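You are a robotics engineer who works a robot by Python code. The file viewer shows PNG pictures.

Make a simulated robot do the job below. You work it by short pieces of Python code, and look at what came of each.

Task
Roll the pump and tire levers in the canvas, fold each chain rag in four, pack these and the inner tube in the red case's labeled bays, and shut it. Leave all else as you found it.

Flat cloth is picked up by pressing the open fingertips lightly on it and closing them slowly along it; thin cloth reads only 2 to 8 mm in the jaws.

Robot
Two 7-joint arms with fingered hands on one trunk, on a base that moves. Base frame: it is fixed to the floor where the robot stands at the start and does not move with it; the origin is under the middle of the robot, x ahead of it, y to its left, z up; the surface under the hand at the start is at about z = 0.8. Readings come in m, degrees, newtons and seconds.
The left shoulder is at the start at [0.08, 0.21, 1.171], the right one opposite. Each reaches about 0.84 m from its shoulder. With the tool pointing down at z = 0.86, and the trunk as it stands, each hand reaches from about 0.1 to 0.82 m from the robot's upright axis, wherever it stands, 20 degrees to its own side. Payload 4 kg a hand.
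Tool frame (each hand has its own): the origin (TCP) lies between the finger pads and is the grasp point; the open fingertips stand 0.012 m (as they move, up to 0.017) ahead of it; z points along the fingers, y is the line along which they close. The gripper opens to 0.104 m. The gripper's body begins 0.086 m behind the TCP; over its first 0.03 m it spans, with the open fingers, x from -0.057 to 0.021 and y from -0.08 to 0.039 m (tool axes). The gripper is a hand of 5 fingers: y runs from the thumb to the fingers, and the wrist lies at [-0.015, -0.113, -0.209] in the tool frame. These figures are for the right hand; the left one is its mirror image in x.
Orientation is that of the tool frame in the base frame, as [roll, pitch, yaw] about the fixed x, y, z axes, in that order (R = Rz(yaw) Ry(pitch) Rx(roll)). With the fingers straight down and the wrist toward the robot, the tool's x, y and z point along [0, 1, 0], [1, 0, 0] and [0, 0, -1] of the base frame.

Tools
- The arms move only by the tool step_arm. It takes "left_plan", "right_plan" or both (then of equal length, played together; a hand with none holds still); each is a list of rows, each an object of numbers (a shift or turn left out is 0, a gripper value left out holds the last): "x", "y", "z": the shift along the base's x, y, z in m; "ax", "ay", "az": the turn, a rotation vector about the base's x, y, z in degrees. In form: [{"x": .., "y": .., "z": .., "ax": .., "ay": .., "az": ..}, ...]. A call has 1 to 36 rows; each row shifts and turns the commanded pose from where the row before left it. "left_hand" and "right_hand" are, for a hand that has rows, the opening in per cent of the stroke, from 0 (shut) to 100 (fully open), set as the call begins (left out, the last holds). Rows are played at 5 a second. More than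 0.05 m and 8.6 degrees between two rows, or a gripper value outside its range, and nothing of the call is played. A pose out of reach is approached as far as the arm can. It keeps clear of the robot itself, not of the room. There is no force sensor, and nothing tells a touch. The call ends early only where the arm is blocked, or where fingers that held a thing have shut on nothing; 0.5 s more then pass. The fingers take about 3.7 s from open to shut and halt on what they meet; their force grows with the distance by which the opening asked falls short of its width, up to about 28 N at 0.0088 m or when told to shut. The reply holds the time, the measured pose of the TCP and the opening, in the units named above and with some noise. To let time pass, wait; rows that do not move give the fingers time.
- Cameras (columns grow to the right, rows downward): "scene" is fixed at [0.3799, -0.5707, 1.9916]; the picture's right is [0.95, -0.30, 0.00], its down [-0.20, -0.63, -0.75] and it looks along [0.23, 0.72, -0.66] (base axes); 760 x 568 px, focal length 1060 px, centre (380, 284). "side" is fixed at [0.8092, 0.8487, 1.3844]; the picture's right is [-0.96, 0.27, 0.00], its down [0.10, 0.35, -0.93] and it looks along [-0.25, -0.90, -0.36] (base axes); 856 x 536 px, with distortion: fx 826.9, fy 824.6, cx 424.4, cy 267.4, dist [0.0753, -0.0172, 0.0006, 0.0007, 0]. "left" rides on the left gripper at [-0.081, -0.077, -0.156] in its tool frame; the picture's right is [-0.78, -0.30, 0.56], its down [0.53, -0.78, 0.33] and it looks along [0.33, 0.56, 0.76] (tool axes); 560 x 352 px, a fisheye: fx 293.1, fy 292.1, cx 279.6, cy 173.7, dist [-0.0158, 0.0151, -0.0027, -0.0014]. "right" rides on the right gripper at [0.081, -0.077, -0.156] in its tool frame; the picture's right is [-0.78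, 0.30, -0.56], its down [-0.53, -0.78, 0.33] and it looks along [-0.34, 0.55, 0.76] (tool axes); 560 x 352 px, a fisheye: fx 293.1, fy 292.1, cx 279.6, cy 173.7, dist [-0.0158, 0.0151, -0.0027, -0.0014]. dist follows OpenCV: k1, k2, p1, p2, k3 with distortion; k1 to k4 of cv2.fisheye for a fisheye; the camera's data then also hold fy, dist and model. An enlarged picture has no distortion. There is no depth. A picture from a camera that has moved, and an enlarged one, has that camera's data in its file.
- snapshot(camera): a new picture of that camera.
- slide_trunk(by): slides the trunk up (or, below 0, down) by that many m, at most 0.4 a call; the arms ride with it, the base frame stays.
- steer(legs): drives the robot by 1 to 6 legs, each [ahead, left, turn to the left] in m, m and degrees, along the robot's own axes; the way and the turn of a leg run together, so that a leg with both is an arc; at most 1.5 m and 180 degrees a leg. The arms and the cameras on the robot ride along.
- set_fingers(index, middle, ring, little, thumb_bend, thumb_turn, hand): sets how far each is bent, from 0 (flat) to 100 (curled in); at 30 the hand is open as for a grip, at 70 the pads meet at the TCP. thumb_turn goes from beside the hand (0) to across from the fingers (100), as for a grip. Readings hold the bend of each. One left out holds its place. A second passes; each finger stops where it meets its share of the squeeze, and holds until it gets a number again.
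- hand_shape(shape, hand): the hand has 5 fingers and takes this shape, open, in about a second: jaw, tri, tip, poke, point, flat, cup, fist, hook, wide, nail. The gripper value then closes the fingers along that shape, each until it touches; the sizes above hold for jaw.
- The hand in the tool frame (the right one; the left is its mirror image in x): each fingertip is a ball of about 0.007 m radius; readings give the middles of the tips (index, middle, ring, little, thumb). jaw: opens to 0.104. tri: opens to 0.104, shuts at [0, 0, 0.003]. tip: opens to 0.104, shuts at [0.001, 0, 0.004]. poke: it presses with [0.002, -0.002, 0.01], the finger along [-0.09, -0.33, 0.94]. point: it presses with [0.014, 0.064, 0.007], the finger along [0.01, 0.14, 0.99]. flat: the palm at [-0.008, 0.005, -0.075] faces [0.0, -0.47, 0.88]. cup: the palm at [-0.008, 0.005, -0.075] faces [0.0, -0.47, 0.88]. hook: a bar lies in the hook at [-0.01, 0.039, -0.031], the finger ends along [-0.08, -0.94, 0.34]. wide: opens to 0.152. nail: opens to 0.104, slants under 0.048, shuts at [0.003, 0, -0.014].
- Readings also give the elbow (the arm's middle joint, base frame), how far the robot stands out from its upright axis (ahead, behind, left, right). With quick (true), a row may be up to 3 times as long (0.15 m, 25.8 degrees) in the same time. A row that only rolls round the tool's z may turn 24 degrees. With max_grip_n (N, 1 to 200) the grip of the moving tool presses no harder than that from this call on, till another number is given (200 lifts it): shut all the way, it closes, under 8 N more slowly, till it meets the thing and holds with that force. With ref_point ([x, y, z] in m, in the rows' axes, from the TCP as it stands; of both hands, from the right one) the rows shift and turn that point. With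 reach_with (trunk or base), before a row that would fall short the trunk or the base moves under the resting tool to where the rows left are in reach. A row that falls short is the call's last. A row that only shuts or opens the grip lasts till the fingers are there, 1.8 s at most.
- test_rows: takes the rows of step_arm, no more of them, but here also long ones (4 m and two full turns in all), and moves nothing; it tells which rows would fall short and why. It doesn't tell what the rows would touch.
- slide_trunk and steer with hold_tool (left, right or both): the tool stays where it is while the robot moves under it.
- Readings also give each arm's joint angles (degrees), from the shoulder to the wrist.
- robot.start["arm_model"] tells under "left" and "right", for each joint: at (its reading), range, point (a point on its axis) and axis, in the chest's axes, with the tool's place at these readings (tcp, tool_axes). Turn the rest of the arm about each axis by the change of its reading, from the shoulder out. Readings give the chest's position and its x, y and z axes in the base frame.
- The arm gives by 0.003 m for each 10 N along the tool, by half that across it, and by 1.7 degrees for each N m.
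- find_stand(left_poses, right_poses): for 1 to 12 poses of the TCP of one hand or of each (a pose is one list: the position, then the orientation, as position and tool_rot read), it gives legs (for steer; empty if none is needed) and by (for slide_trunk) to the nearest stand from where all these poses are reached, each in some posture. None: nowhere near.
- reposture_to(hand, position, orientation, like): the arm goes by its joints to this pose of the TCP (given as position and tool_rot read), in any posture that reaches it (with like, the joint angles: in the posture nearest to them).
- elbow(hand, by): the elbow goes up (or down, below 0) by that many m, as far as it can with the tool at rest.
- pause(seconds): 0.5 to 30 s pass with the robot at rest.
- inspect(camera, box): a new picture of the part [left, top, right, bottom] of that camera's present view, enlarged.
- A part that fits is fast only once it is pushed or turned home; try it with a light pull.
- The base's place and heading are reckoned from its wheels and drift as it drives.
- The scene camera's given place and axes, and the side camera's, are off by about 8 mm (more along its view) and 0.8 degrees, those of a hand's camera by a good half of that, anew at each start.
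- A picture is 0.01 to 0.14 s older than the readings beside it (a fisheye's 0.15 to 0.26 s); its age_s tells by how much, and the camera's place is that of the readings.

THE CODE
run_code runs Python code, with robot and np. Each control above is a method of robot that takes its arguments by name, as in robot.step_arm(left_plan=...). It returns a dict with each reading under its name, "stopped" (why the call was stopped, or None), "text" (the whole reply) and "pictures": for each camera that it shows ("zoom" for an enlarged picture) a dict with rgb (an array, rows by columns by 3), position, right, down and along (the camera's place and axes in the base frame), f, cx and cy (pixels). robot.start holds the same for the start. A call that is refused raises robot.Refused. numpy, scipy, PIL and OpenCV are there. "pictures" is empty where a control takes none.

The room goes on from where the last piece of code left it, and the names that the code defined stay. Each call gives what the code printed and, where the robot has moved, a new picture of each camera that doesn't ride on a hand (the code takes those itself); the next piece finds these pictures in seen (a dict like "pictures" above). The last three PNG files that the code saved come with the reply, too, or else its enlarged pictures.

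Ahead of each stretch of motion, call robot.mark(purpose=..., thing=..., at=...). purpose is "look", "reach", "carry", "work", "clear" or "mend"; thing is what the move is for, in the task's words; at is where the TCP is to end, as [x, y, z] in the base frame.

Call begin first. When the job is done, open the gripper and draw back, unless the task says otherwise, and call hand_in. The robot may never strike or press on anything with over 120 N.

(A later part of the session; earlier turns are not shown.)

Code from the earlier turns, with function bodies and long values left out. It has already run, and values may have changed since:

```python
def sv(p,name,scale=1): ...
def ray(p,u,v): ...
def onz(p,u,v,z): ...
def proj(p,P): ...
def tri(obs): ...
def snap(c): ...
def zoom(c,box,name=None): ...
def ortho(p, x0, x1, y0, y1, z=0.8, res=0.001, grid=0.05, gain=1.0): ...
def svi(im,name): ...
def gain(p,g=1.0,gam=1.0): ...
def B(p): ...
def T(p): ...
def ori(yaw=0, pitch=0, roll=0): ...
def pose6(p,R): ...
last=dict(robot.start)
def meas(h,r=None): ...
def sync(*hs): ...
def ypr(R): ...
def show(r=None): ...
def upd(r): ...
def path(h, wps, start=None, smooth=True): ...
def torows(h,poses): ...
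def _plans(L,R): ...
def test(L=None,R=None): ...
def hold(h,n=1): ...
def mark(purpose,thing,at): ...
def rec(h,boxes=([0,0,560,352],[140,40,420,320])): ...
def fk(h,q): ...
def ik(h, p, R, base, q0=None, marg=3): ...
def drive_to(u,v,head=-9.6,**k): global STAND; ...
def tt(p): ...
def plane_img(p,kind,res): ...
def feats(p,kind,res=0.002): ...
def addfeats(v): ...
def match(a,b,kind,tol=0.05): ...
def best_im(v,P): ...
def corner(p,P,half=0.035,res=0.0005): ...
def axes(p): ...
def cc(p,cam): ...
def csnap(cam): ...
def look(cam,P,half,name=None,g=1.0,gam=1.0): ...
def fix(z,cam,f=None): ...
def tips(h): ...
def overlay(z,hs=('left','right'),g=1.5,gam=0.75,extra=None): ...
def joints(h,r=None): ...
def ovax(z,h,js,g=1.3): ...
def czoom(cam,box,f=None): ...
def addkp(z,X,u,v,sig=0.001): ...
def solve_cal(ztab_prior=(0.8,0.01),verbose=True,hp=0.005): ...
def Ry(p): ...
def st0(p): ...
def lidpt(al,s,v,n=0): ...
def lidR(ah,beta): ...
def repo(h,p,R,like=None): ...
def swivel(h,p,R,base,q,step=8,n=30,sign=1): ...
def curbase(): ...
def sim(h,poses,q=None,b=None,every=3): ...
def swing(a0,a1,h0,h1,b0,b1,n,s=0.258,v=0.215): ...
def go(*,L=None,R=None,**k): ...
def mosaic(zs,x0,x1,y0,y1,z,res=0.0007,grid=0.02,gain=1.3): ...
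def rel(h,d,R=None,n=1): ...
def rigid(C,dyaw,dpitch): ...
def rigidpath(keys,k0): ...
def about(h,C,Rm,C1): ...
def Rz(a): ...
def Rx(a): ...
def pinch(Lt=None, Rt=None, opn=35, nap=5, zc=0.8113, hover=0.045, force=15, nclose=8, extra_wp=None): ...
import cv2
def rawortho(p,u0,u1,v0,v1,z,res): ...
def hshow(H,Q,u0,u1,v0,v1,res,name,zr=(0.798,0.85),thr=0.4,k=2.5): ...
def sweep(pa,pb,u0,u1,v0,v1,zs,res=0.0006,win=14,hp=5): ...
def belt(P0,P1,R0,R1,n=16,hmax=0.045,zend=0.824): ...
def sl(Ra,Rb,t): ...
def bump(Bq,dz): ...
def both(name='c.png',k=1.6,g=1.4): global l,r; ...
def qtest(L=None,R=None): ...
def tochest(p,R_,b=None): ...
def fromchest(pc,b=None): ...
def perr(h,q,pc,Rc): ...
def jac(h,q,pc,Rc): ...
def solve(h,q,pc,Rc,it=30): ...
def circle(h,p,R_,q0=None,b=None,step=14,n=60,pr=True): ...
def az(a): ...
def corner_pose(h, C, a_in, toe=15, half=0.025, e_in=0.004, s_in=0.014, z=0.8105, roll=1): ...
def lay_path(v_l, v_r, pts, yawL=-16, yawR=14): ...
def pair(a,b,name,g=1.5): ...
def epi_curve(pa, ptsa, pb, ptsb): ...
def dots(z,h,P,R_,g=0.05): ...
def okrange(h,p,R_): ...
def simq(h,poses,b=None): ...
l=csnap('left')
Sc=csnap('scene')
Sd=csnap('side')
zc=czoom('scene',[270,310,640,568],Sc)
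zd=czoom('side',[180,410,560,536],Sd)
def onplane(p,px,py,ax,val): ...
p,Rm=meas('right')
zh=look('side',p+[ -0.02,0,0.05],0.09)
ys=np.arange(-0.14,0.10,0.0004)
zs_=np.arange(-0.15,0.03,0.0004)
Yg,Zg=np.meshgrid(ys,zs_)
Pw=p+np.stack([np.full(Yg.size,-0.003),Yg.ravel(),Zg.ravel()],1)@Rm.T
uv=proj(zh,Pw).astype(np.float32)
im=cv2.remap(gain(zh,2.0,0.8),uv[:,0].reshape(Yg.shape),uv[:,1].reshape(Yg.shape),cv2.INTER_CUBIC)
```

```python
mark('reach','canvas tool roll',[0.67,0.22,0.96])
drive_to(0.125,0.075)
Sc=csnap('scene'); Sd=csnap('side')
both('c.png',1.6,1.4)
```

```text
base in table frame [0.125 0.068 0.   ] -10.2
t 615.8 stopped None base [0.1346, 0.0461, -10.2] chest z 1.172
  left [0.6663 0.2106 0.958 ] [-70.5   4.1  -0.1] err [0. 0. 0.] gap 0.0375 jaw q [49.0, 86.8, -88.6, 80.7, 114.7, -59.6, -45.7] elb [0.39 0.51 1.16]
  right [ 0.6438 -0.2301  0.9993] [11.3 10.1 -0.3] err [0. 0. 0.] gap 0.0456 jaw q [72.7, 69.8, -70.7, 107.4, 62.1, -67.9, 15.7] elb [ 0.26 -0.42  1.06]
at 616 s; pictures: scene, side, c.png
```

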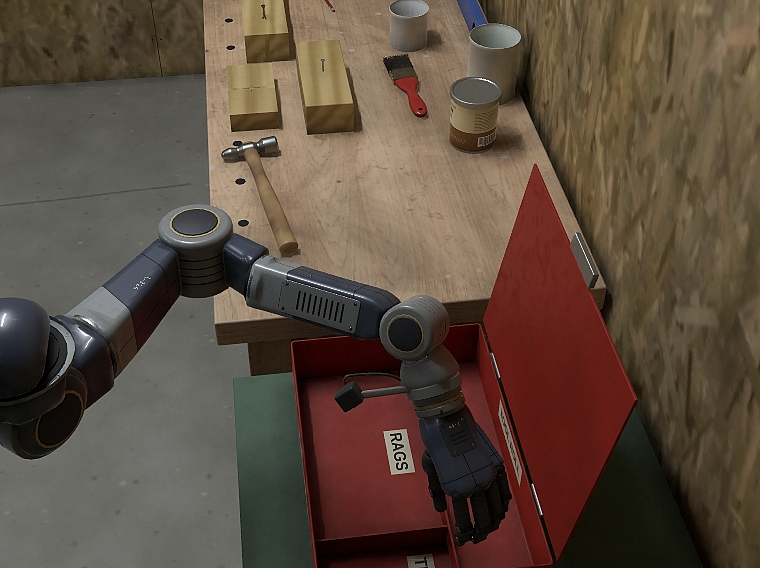

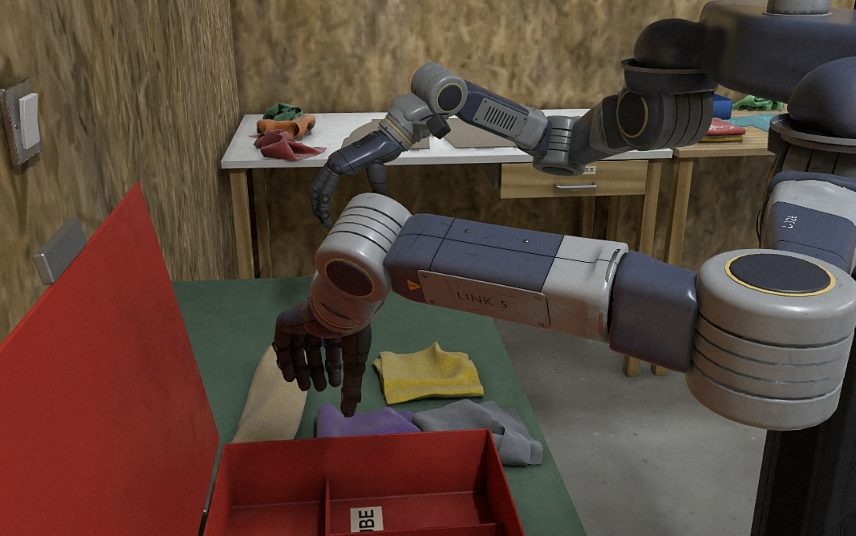

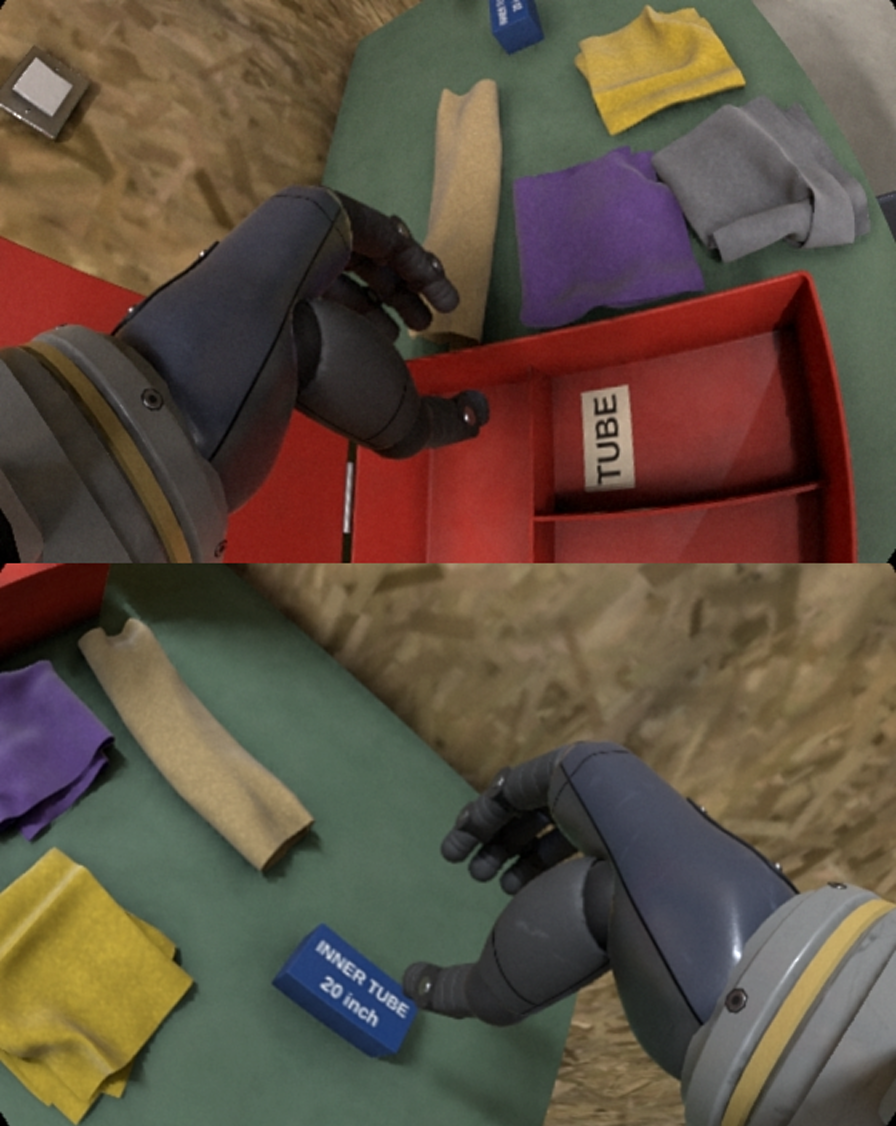

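```python
k=1.6
print('junction',onz(l,535/k,517/k,0.839),' short div front',onz(l,817/k,486/k,0.839),' front right rim',onz(l,806/k,272/k,0.882), 'div at wall',onz(l,532/k,372/k,0.838))
zl=look('left',[0.66,0.05,0.81],0.2); zr=look('right',[0.68,-0.06,0.81],0.2)
oa=ortho(zl,0.40,0.86,-0.34,0.32,z=0.815,res=0.0008,gain=1.5); ob=ortho(zr,0.40,0.86,-0.34,0.32,z=0.815,res=0.0008,gain=1.5)
svi(oa,'a.png');svi(ob,'b.png')
z1=look('right',[0.75,-0.145,0.815],0.05); z2=look('left',[0.775,0.145,0.815],0.05); pair(z1,z2,'c.png',1.7)
```

```text
junction [0.6813 0.2846 0.839 ]  short div front [0.5145 0.2875 0.839 ]  front right rim [0.5049 0.1842 0.882 ] div at wall [0.6814 0.1888 0.838 ]
at 616 s; pictures: a.png, b.png, c.png
```

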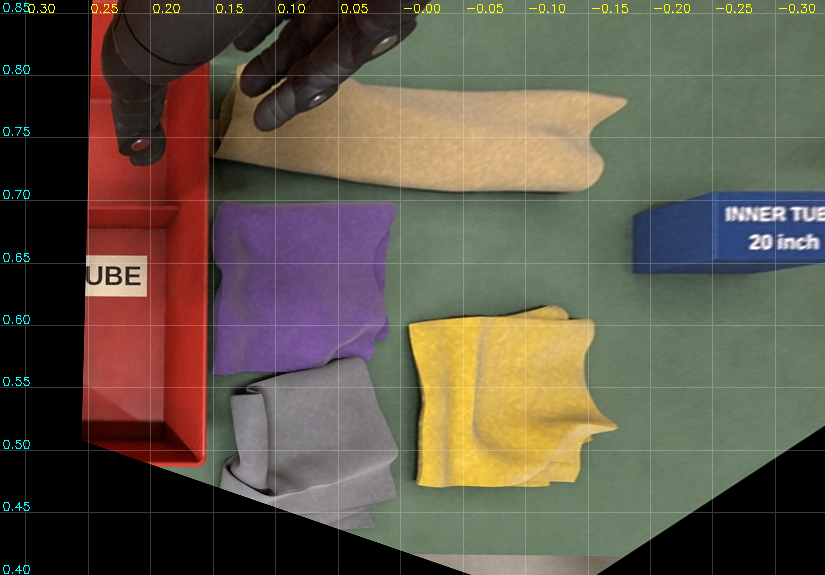

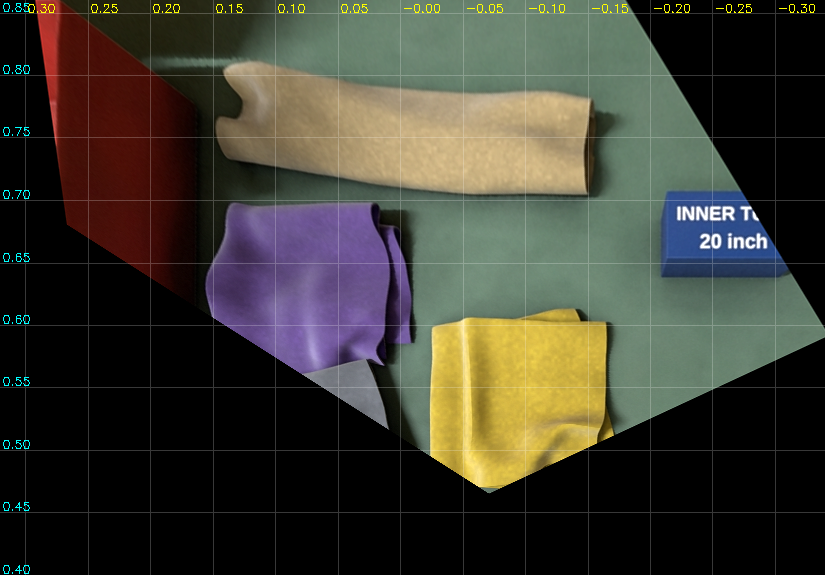

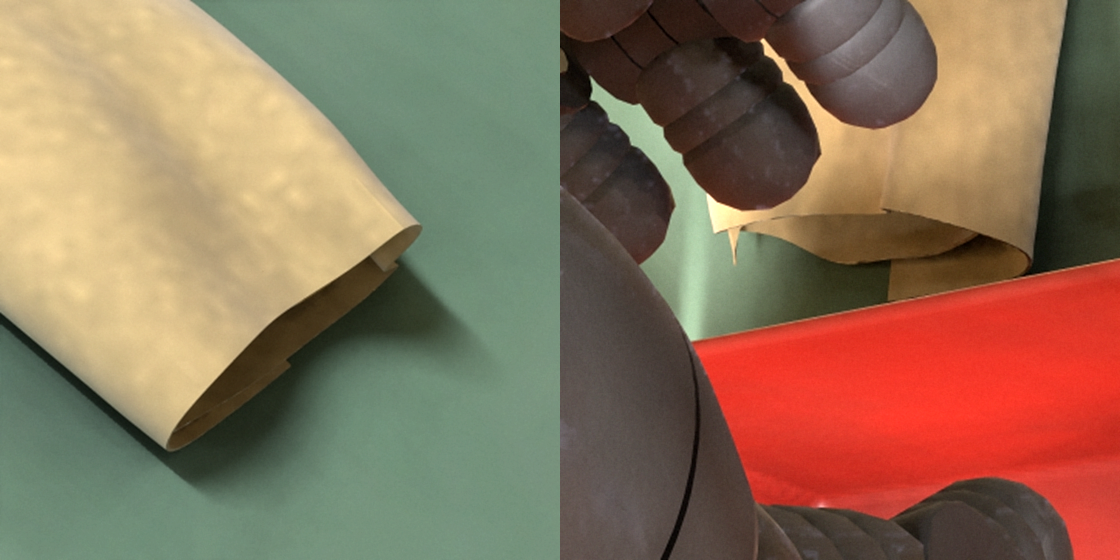

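```python
Pg=np.array([0.7485,-0.024,0.8148]); Rg=ori(-4,1,0)
Lp=path('left',[([0.70,0.10,0.95],ori(-38,3,0),6),(Pg+[0,0.004,0.075],ori(-6,1,0),6),(Pg+[0,0,0.045],Rg,2)])
full=Lp+path('left',[(Pg,Rg,3),(Pg+[-0.01,0,0.13],Rg,5),([0.715,0.38,0.945],ori(1,6,0),12),([0.734,0.38,0.825],ori(1,6,0),6)],start=Lp[-1])
qtest(L=Lp); sim('left',full,every=6)
```

```text
every row is in reach
   5 [0.7  0.1  0.95] [  29.  101. -107.   86.   86.  -37.   26.] elb [0.45 0.43 1.24] wr [0.61 0.19 1.15]
   11 [ 0.748 -0.02   0.89 ] [  -6.   94. -116.   57.   70.  -53.   72.] elb [0.5  0.26 1.2 ] wr [0.63 0.01 1.1 ]
   17 [ 0.748 -0.024  0.828] [ -10.   87. -119.   51.   66.  -49.   78.] elb [0.5  0.24 1.17] wr [ 0.63 -0.    1.04]
   23 [0.734 0.006 0.945] [  -0.  102. -114.   67.   72.  -58.   76.] elb [0.5  0.29 1.24] wr [0.61 0.03 1.15]
   29 [0.719 0.275 0.945] [  43.  110. -117.   93.   68.  -38.   68.] elb [0.4  0.48 1.28] wr [0.59 0.29 1.15]
   35 [0.718 0.38  0.926] [  56.  107. -120.   90.   69.  -27.   57.] elb [0.35 0.52 1.27] wr [0.58 0.39 1.12]
   39 [0.734 0.38  0.825] [  52.   90. -124.   80.   50.  -25.   65.] elb [0.38 0.52 1.19] wr [0.6  0.39 1.02]
at 616 s; pictures: scene, side
```

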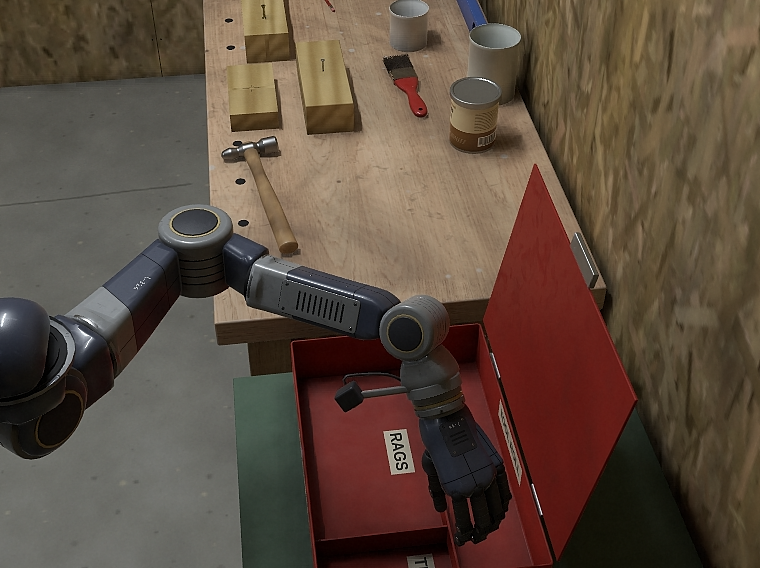

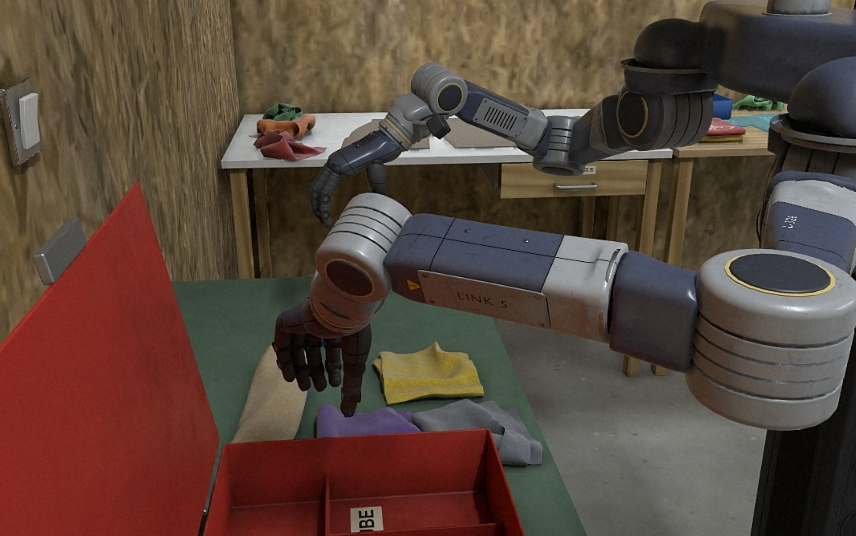

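```python
mark('reach','canvas tool roll',Pg)
go(L=Lp,lh=94)
zl=look('left',[0.749,-0.03,0.81],0.09)
im=gain(zl,1.6,1.0).copy()
for t,c in(([0,-0.057,0.011],(255,0,0)),([-0.006,0.056,0.011],(0,255,0)),([0.011,0.056,0.011],(0,255,255)),([0.028,0.056,0.011],(0,0,255))):
    w=Pg+Rg@np.array(t); w[2]=0.803; cv2.circle(im,tuple(int(x) for x in proj(zl,w)[0]),5,c,-1)
zr=look('right',[0.749,-0.03,0.82],0.09)
svi(np.hstack([im,gain(zr,1.6,1.0)]),'b.png')
```

```text
t 619.4 stopped None base [0.1346, 0.0461, -10.2] chest z 1.1718
  left [ 0.7483 -0.0257  0.8599] [-4.1  1.1  0.3] err [-0.2 -1.7  0.1] gap 0.0952 jaw q [-8.1, 90.2, -116.5, 54.4, 66.2, -52.8, 76.3] elb [0.51 0.25 1.18]
  right [ 0.6433 -0.2318  0.9993] [11.4 10.1 -0.2] err [-0.5 -1.7  0. ] gap 0.0456 jaw q [72.7, 69.8, -70.7, 107.5, 62.1, -68.0, 15.8] elb [ 0.26 -0.42  1.06]
at 619 s; pictures: scene, side, b.png
```

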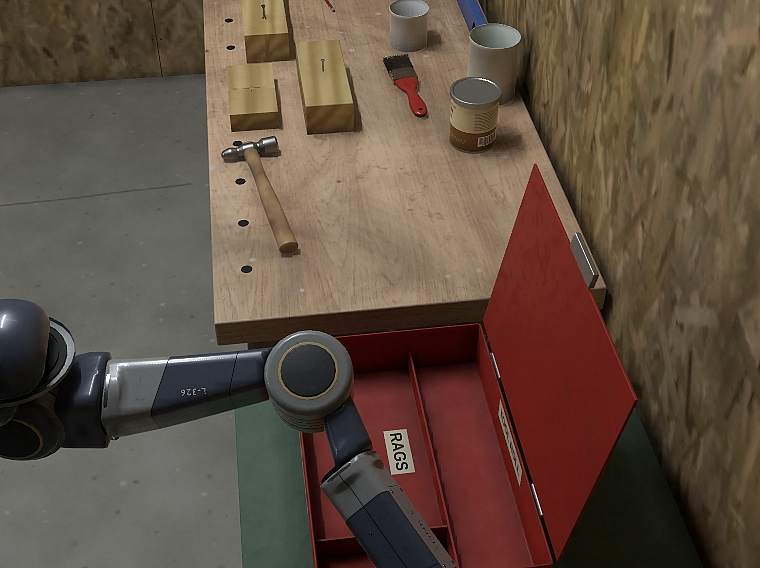

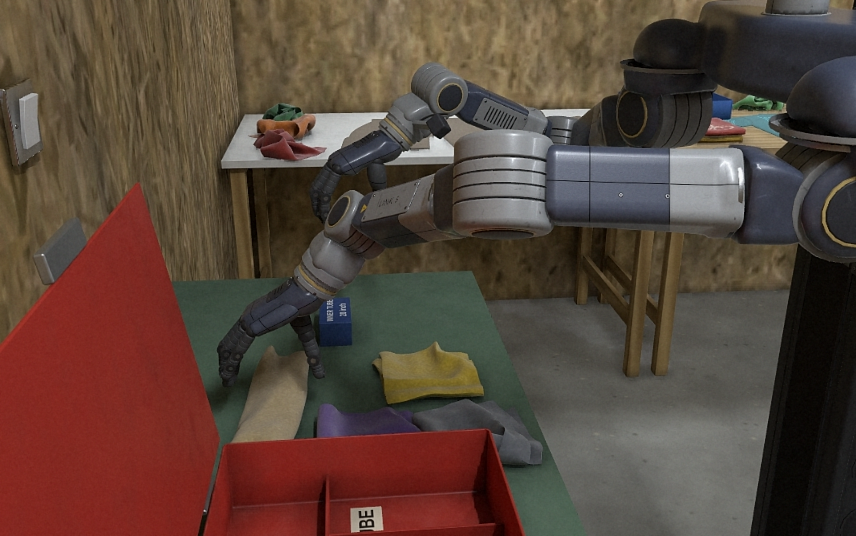

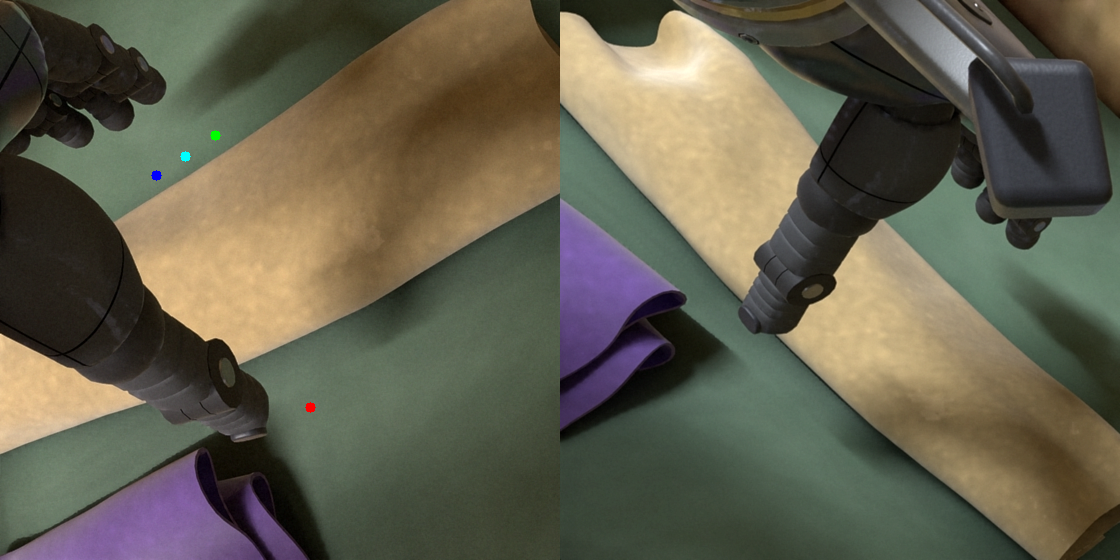

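```python
go(L=path('left',[(Pg,Rg,4)]))
try:
    go(L=hold('left',14),lh=0,max_grip_n=12)
except Exception as e: print(e)
sz=look('side',[0.75,-0.02,0.82],0.11,'s.png',g=1.4)
zl=look('left',[0.749,-0.05,0.81],0.10); zr=look('right',[0.749,-0.03,0.82],0.13); pair(zl,zr,'b.png',1.6)
```

```text
t 620.6 stopped None base [0.1346, 0.0461, -10.2] chest z 1.1719
  left [ 0.7484 -0.0248  0.8159] [-4.2  1.1  0.2] err [-0.1 -0.8  1.1] gap 0.0952 jaw q [-9.4, 84.6, -117.4, 50.4, 62.2, -49.6, 78.0] elb [0.51 0.24 1.15]
  right [ 0.6433 -0.2318  0.9992] [11.4 10.1 -0.2] err [-0.5 -1.7 -0.1] gap 0.0456 jaw q [72.7, 69.8, -70.7, 107.5, 62.1, -68.0, 15.8] elb [ 0.26 -0.42  1.06]
t 627.0 stopped None base [0.1346, 0.0462, -10.2] chest z 1.1719
  left [ 0.7493 -0.0255  0.8209] [-4.2  1.4  0.2] err [ 0.8 -1.5  6.1] gap 0.0077 jaw q [-9.4, 85.0, -117.1, 50.4, 62.3, -49.7, 77.7] elb [0.51 0.24 1.16]
  right [ 0.6427 -0.2317  0.9995] [11.4 10.2 -0.2] err [-1.  -1.6  0.2] gap 0.0456 jaw q [72.6, 69.8, -70.7, 107.4, 62.1, -68.0, 15.8] elb [ 0.26 -0.42  1.06]
at 628 s; pictures: scene, side, s.png, b.png
```

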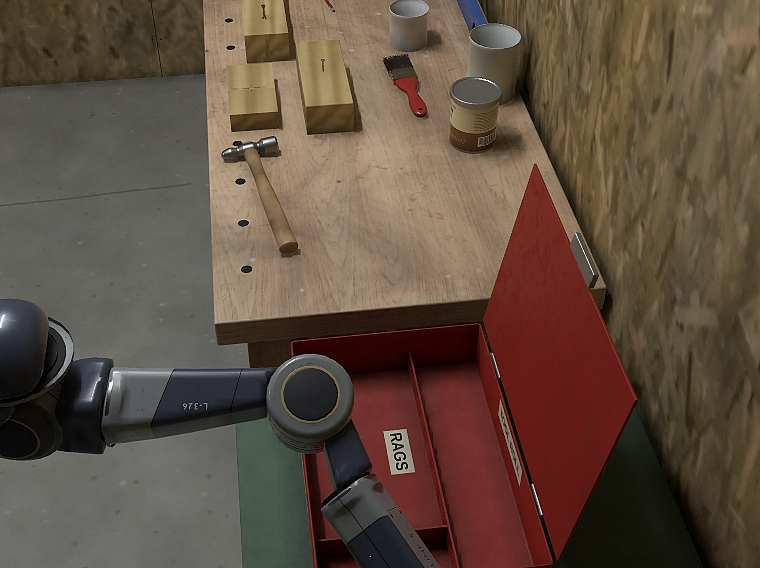

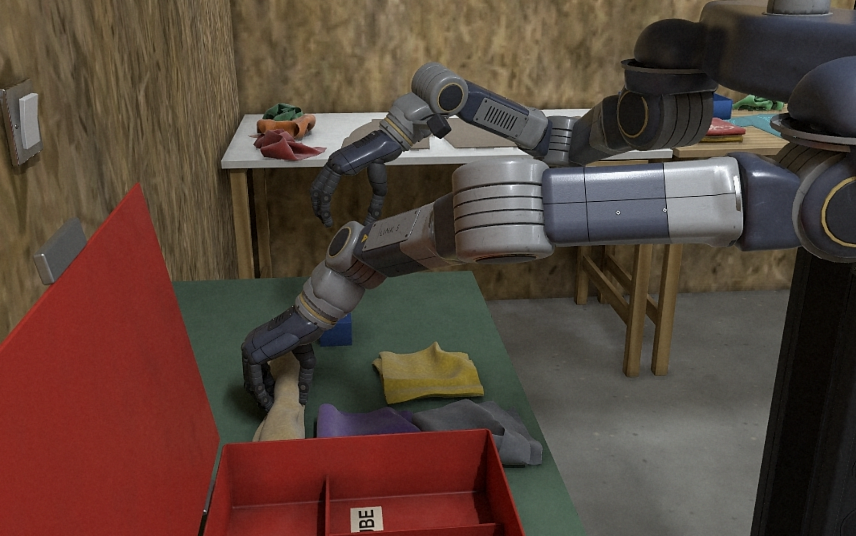

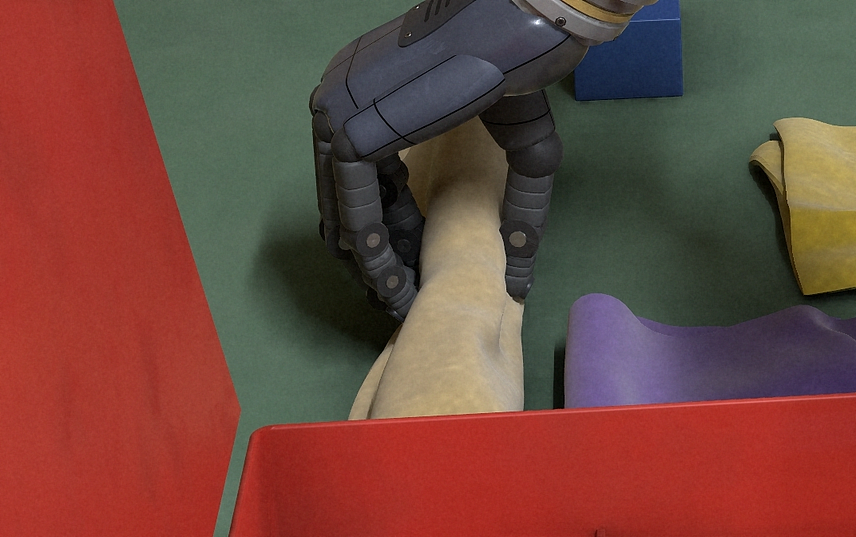

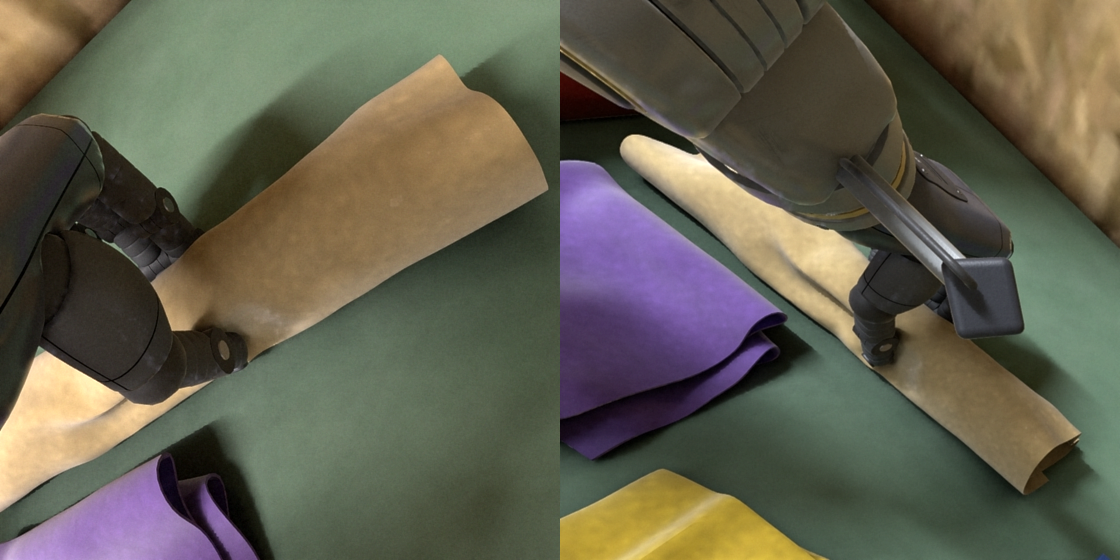

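```python
rr=robot.snapshot(camera='left')
for k_,v_ in last.items():
    if 'left' in k_ and ('finger' in k_ or 'tip' in k_ or 'bend' in k_): print(k_,v_)
z1=look('right',[0.735,-0.025,0.815],0.05); z2=look('left',[0.74,-0.03,0.815],0.05); pair(z2,z1,'b.png',1.9)
sz=look('side',[0.745,-0.02,0.815],0.05,'s.png',g=1.9)
```

```text
left_finger_gap 0.0077
left_bend [71.0, 71.0, 72.0, 71.0, 55.0, 99.0]
left_fingertips [[-0.0065, 0.0012, 0.003], [0.0112, 0.0008, 0.0044], [0.028, -0.0001, 0.0009], [0.043, 0.0037, -0.0115], [-0.0021, -0.0328, 0.0032]]
at 633 s; pictures: b.png, s.png
```

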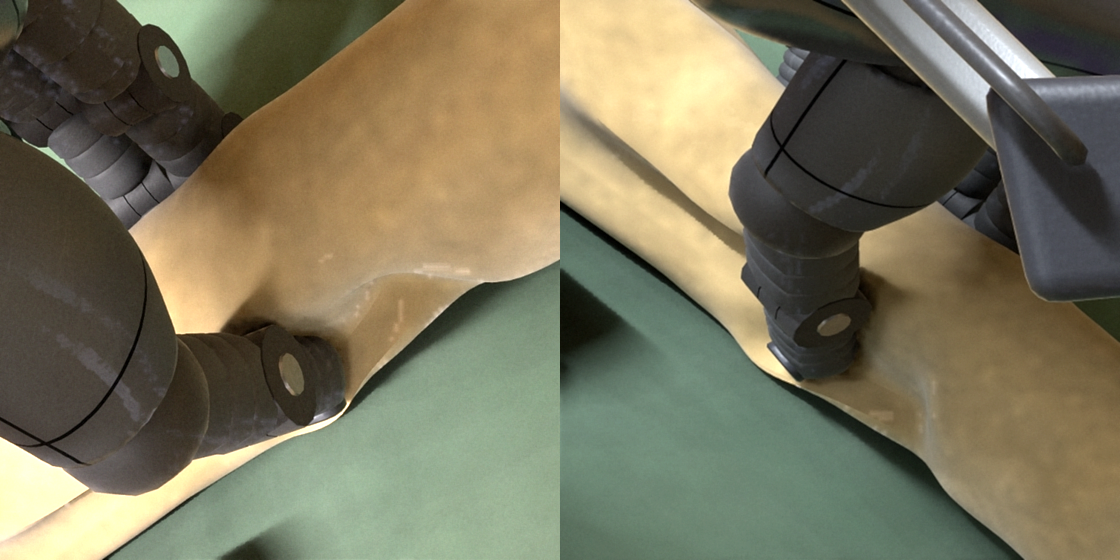

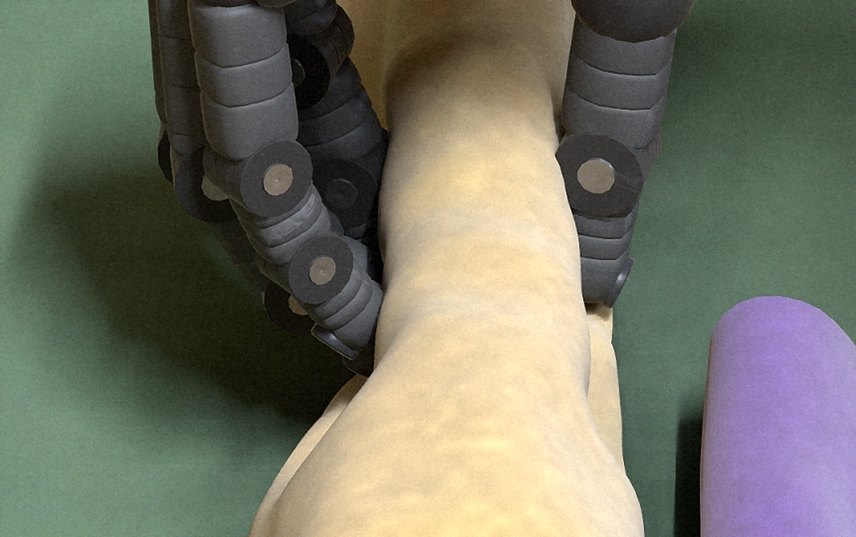

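```python
mark('carry','canvas tool roll',[0.734,0.38,0.83])
try:
    go(L=path('left',[(Pg+[0,0,0.008],Rg,2),(None,None,2),(Pg+[0,0,0.04],Rg,5)],smooth=False))
except Exception as e: print(e)
print(last['left_fingertips'],last['left_bend'])
sz=look('side',[0.75,-0.02,0.84],0.11,'s.png',g=1.5)
zl=look('left',[0.749,-0.06,0.84],0.10); zr=look('right',[0.749,-0.03,0.84],0.13); pair(zl,zr,'b.png',1.6)
```

```text
t 635.0 stopped None base [0.1346, 0.0461, -10.2] chest z 1.1713
  left [ 0.7486 -0.0249  0.8561] [-4.1  1.2  0.2] err [ 0.1 -0.9  1.3] gap 0.0071 jaw q [-8.0, 89.8, -116.5, 54.3, 65.7, -52.5, 76.5] elb [0.51 0.25 1.18]
  right [ 0.6433 -0.2319  0.9994] [11.4 10.1 -0.2] err [-0.5 -1.8  0.1] gap 0.0456 jaw q [72.7, 69.9, -70.6, 107.5, 62.2, -68.1, 15.9] elb [ 0.26 -0.42  1.06]
[[-0.0071, 0.0038, 0.0051], [0.0117, -0.0019, 0.0037], [0.0285, 0.0007, 0.0001], [0.0432, 0.0024, -0.0117], [-0.0006, -0.0303, 0.0029]] [70.0, 72.0, 71.0, 71.0, 55.0, 99.0]
at 636 s; pictures: scene, side, s.png, b.png
```

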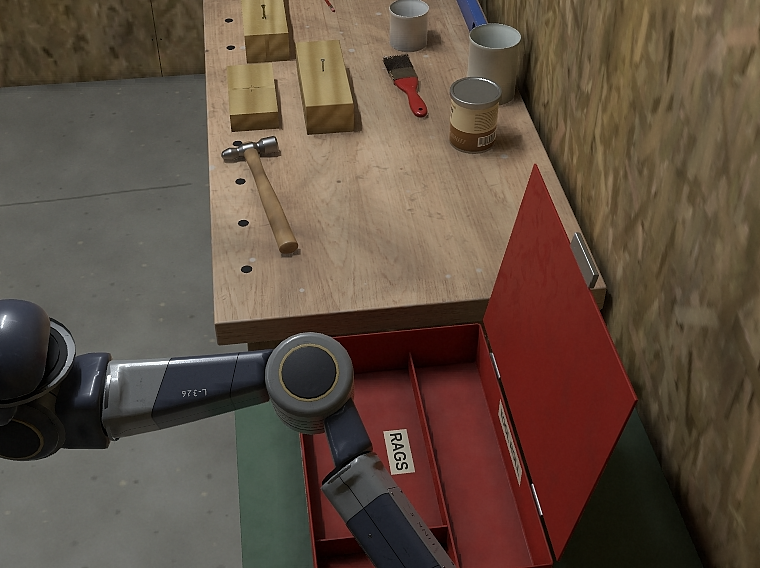

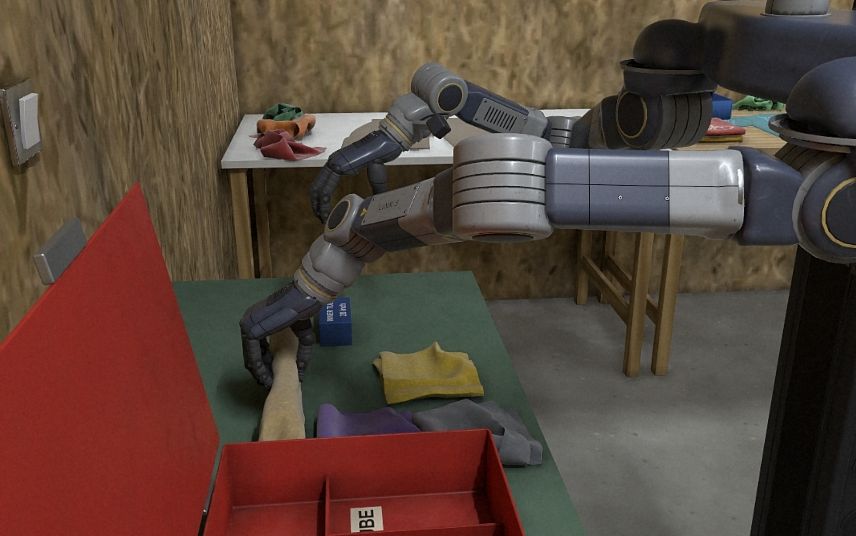

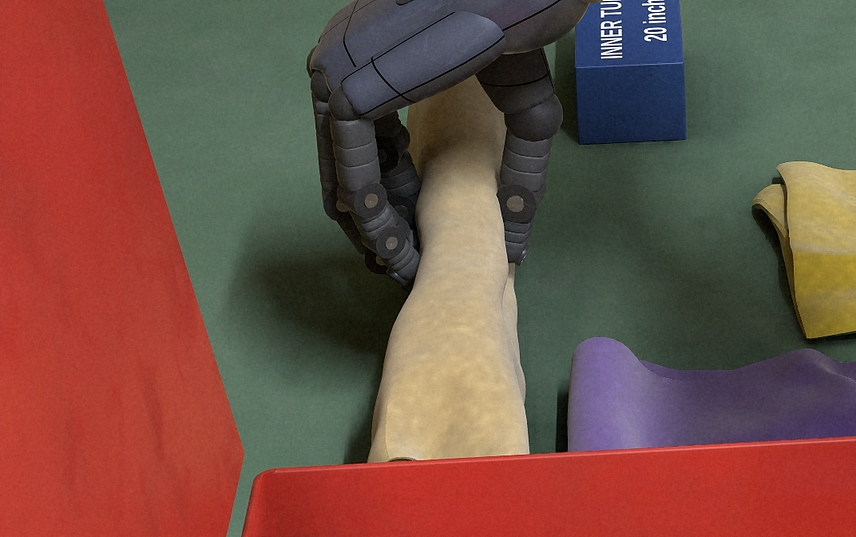

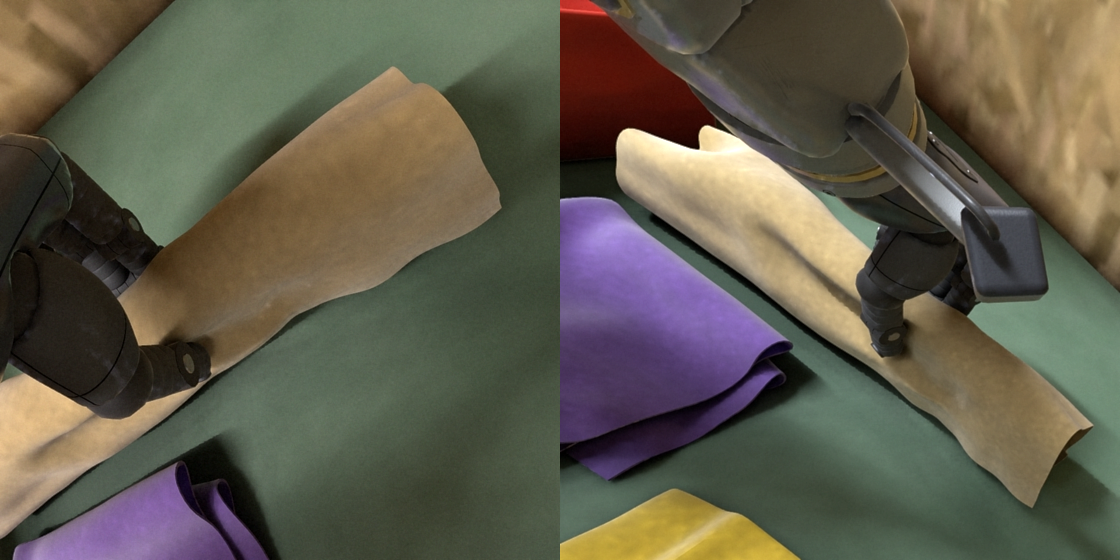

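```python
print('right end near',tri([(zl,499,208),(zr,473,506)]),' far',tri([(zl,392,67),(zr,532,428)]))
z1=look('right',[0.765,0.10,0.82],0.08); z2=look('right',[0.74,-0.13,0.85],0.06); pair(z1,z2,'b.png',1.6)
z3=look('left',[0.74,0.06,0.82],0.09); svi(gain(z3,1.8,1.0),'a.png')
sz=look('side',[0.755,0.06,0.83],0.06,'s.png',g=1.6)
```

```text
right end near (array([ 0.7187, -0.1544,  0.8105]), array([0.0001, 0.0001]))  far (array([ 0.7601, -0.1488,  0.871 ]), array([0.0006, 0.0006]))
at 636 s; pictures: b.png, a.png, s.png
```

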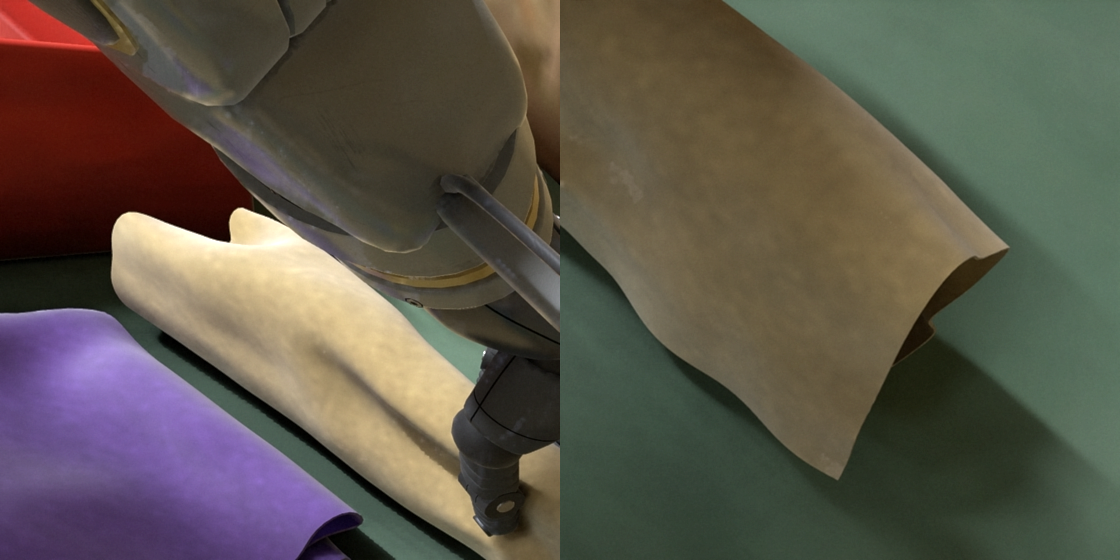

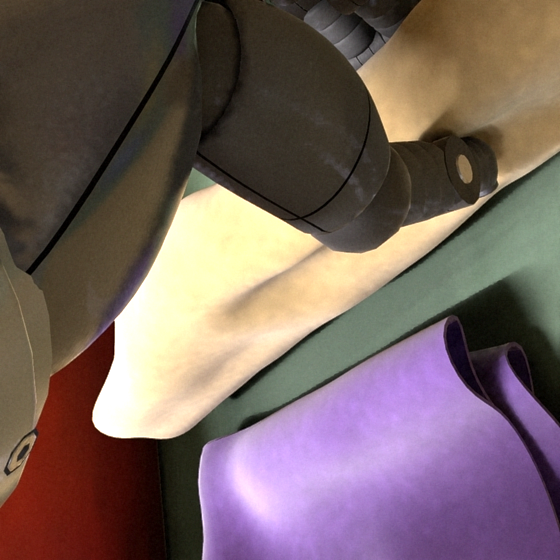

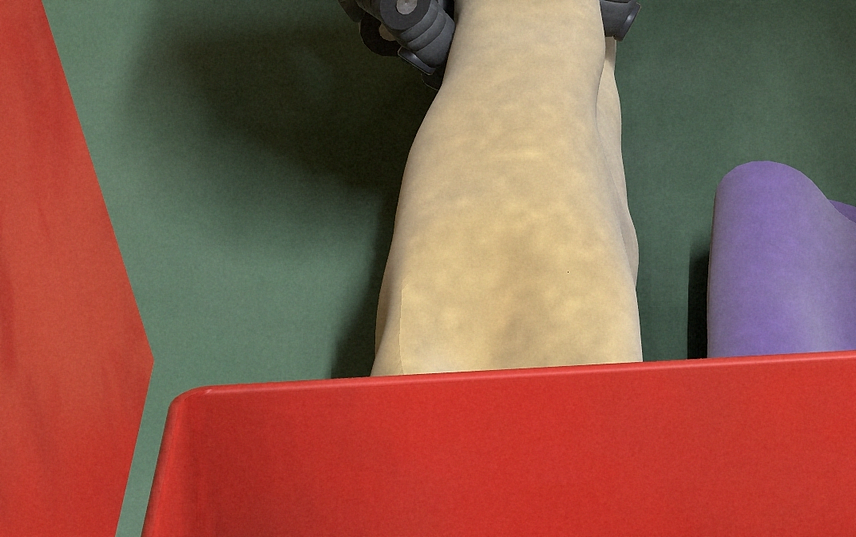

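```python
try:
    go(L=path('left',[([0.742,-0.02,0.90],Rg,4),([0.728,0.0,0.958],ori(-2,2,0),5)]))
except Exception as e: print(e)
print(last['left_fingertips'],last['left_bend'])
sz=look('side',[0.73,0.02,0.89],0.14,'s.png',g=1.5)
zl=look('left',[0.73,-0.04,0.90],0.13); zr=look('right',[0.73,-0.02,0.89],0.16); pair(zl,zr,'b.png',1.6)
```

```text
t 638.3 stopped None base [0.1346, 0.0461, -10.2] chest z 1.172
  left [ 0.7277 -0.0015  0.9589] [-1.9  1.7  0.1] err [-0.3 -1.5  0.9] gap 0.0071 jaw q [-0.6, 103.1, -111.3, 68.4, 71.3, -62.0, 77.6] elb [0.5  0.29 1.25]
  right [ 0.6433 -0.232   0.9991] [11.4 10.1 -0.2] err [-0.5 -1.9 -0.2] gap 0.0456 jaw q [72.7, 69.8, -70.7, 107.5, 62.1, -68.0, 15.8] elb [ 0.26 -0.42  1.06]
[[-0.0041, 0.0048, 0.0032], [0.0121, -0.002, 0.0042], [0.0285, 0.0007, 0.0001], [0.0432, 0.0024, -0.0117], [-0.001, -0.0301, 0.0032]] [69.0, 72.0, 71.0, 72.0, 55.0, 100.0]
at 639 s; pictures: scene, side, s.png, b.png
```

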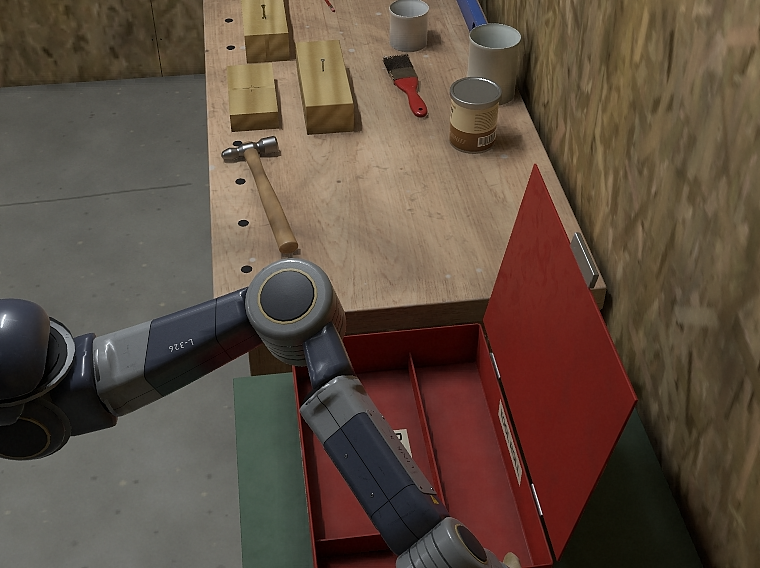

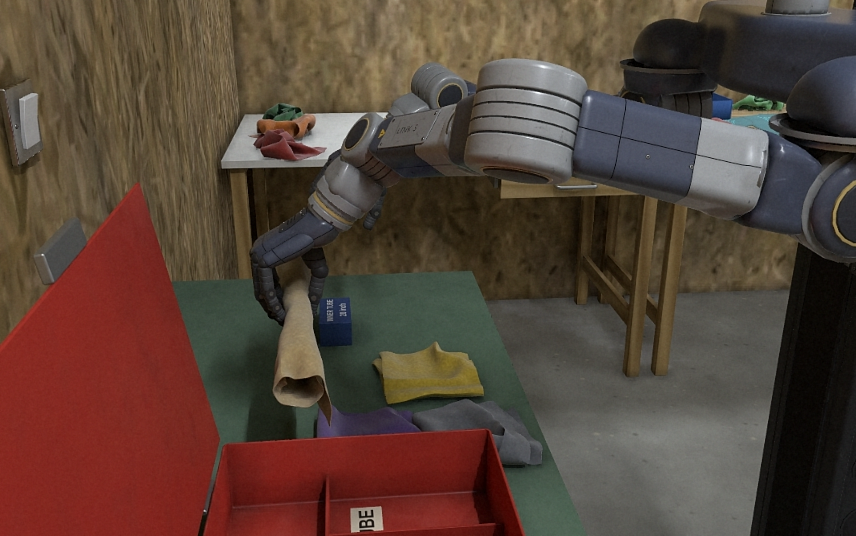

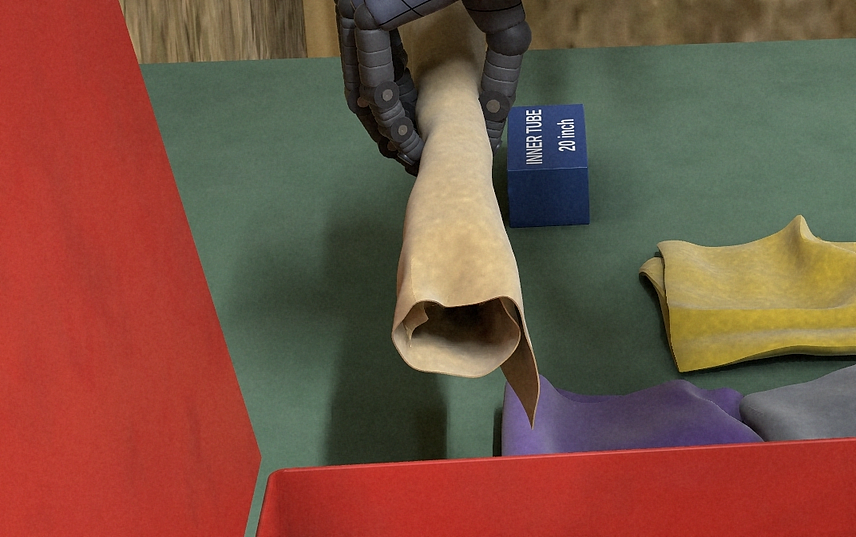

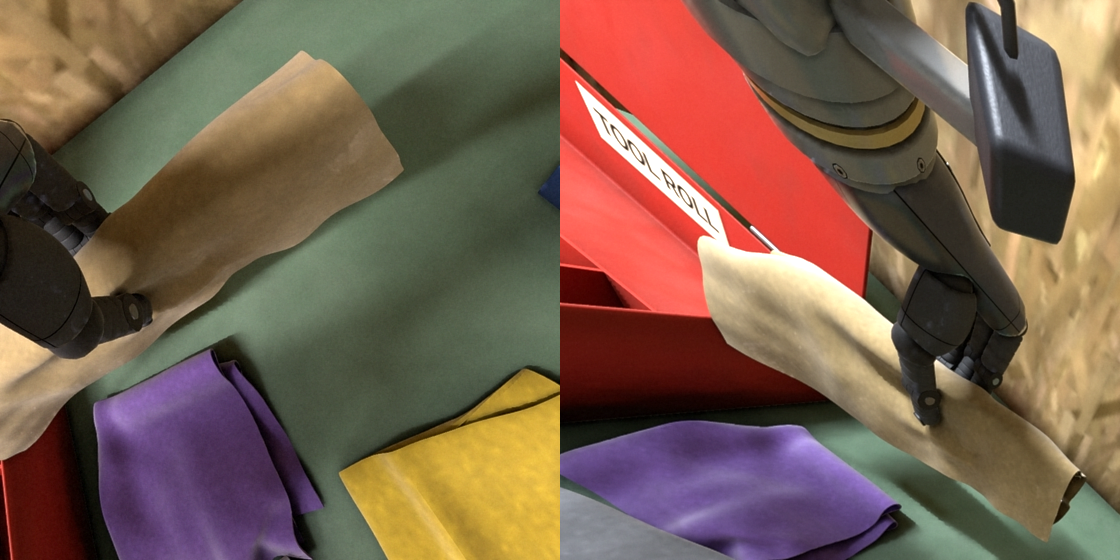

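```python
print('tail left',tri([(sz,533,427),(zr,167,345)]))
print('tail right',tri([(zl,403,169),(zr,489,541)]),' far right',tri([(zl,302,51),(zr,525,476)]))
def onplane(p,px,py,ax,val):
    d=ray(p,px,py);o=np.array(p['position']);t=(val-o[ax])/d[ax];return (o+t*d).round(4)
for px in [(392,330),(522,330),(470,378),(500,297)]: print(px,onplane(sz,*px,1,0.168))
z4=look('side',[0.72,0.15,0.94],0.04,'s.png',g=2.6)
```

```text
tail left (array([0.6773, 0.1563, 0.8789]), array([0.0007, 0.0007]))
tail right (array([ 0.7026, -0.1347,  0.9277]), array([0.0013, 0.0013]))  far right (array([ 0.739 , -0.1223,  0.9888]), array([0.0002, 0.0002]))
(392, 330) [0.7361 0.168  0.939 ]
(522, 330) [0.6805 0.168  0.9356]
(470, 378) [0.704  0.168  0.9132]
(500, 297) [0.6893 0.168  0.9524]
at 643 s; pictures: s.png
```

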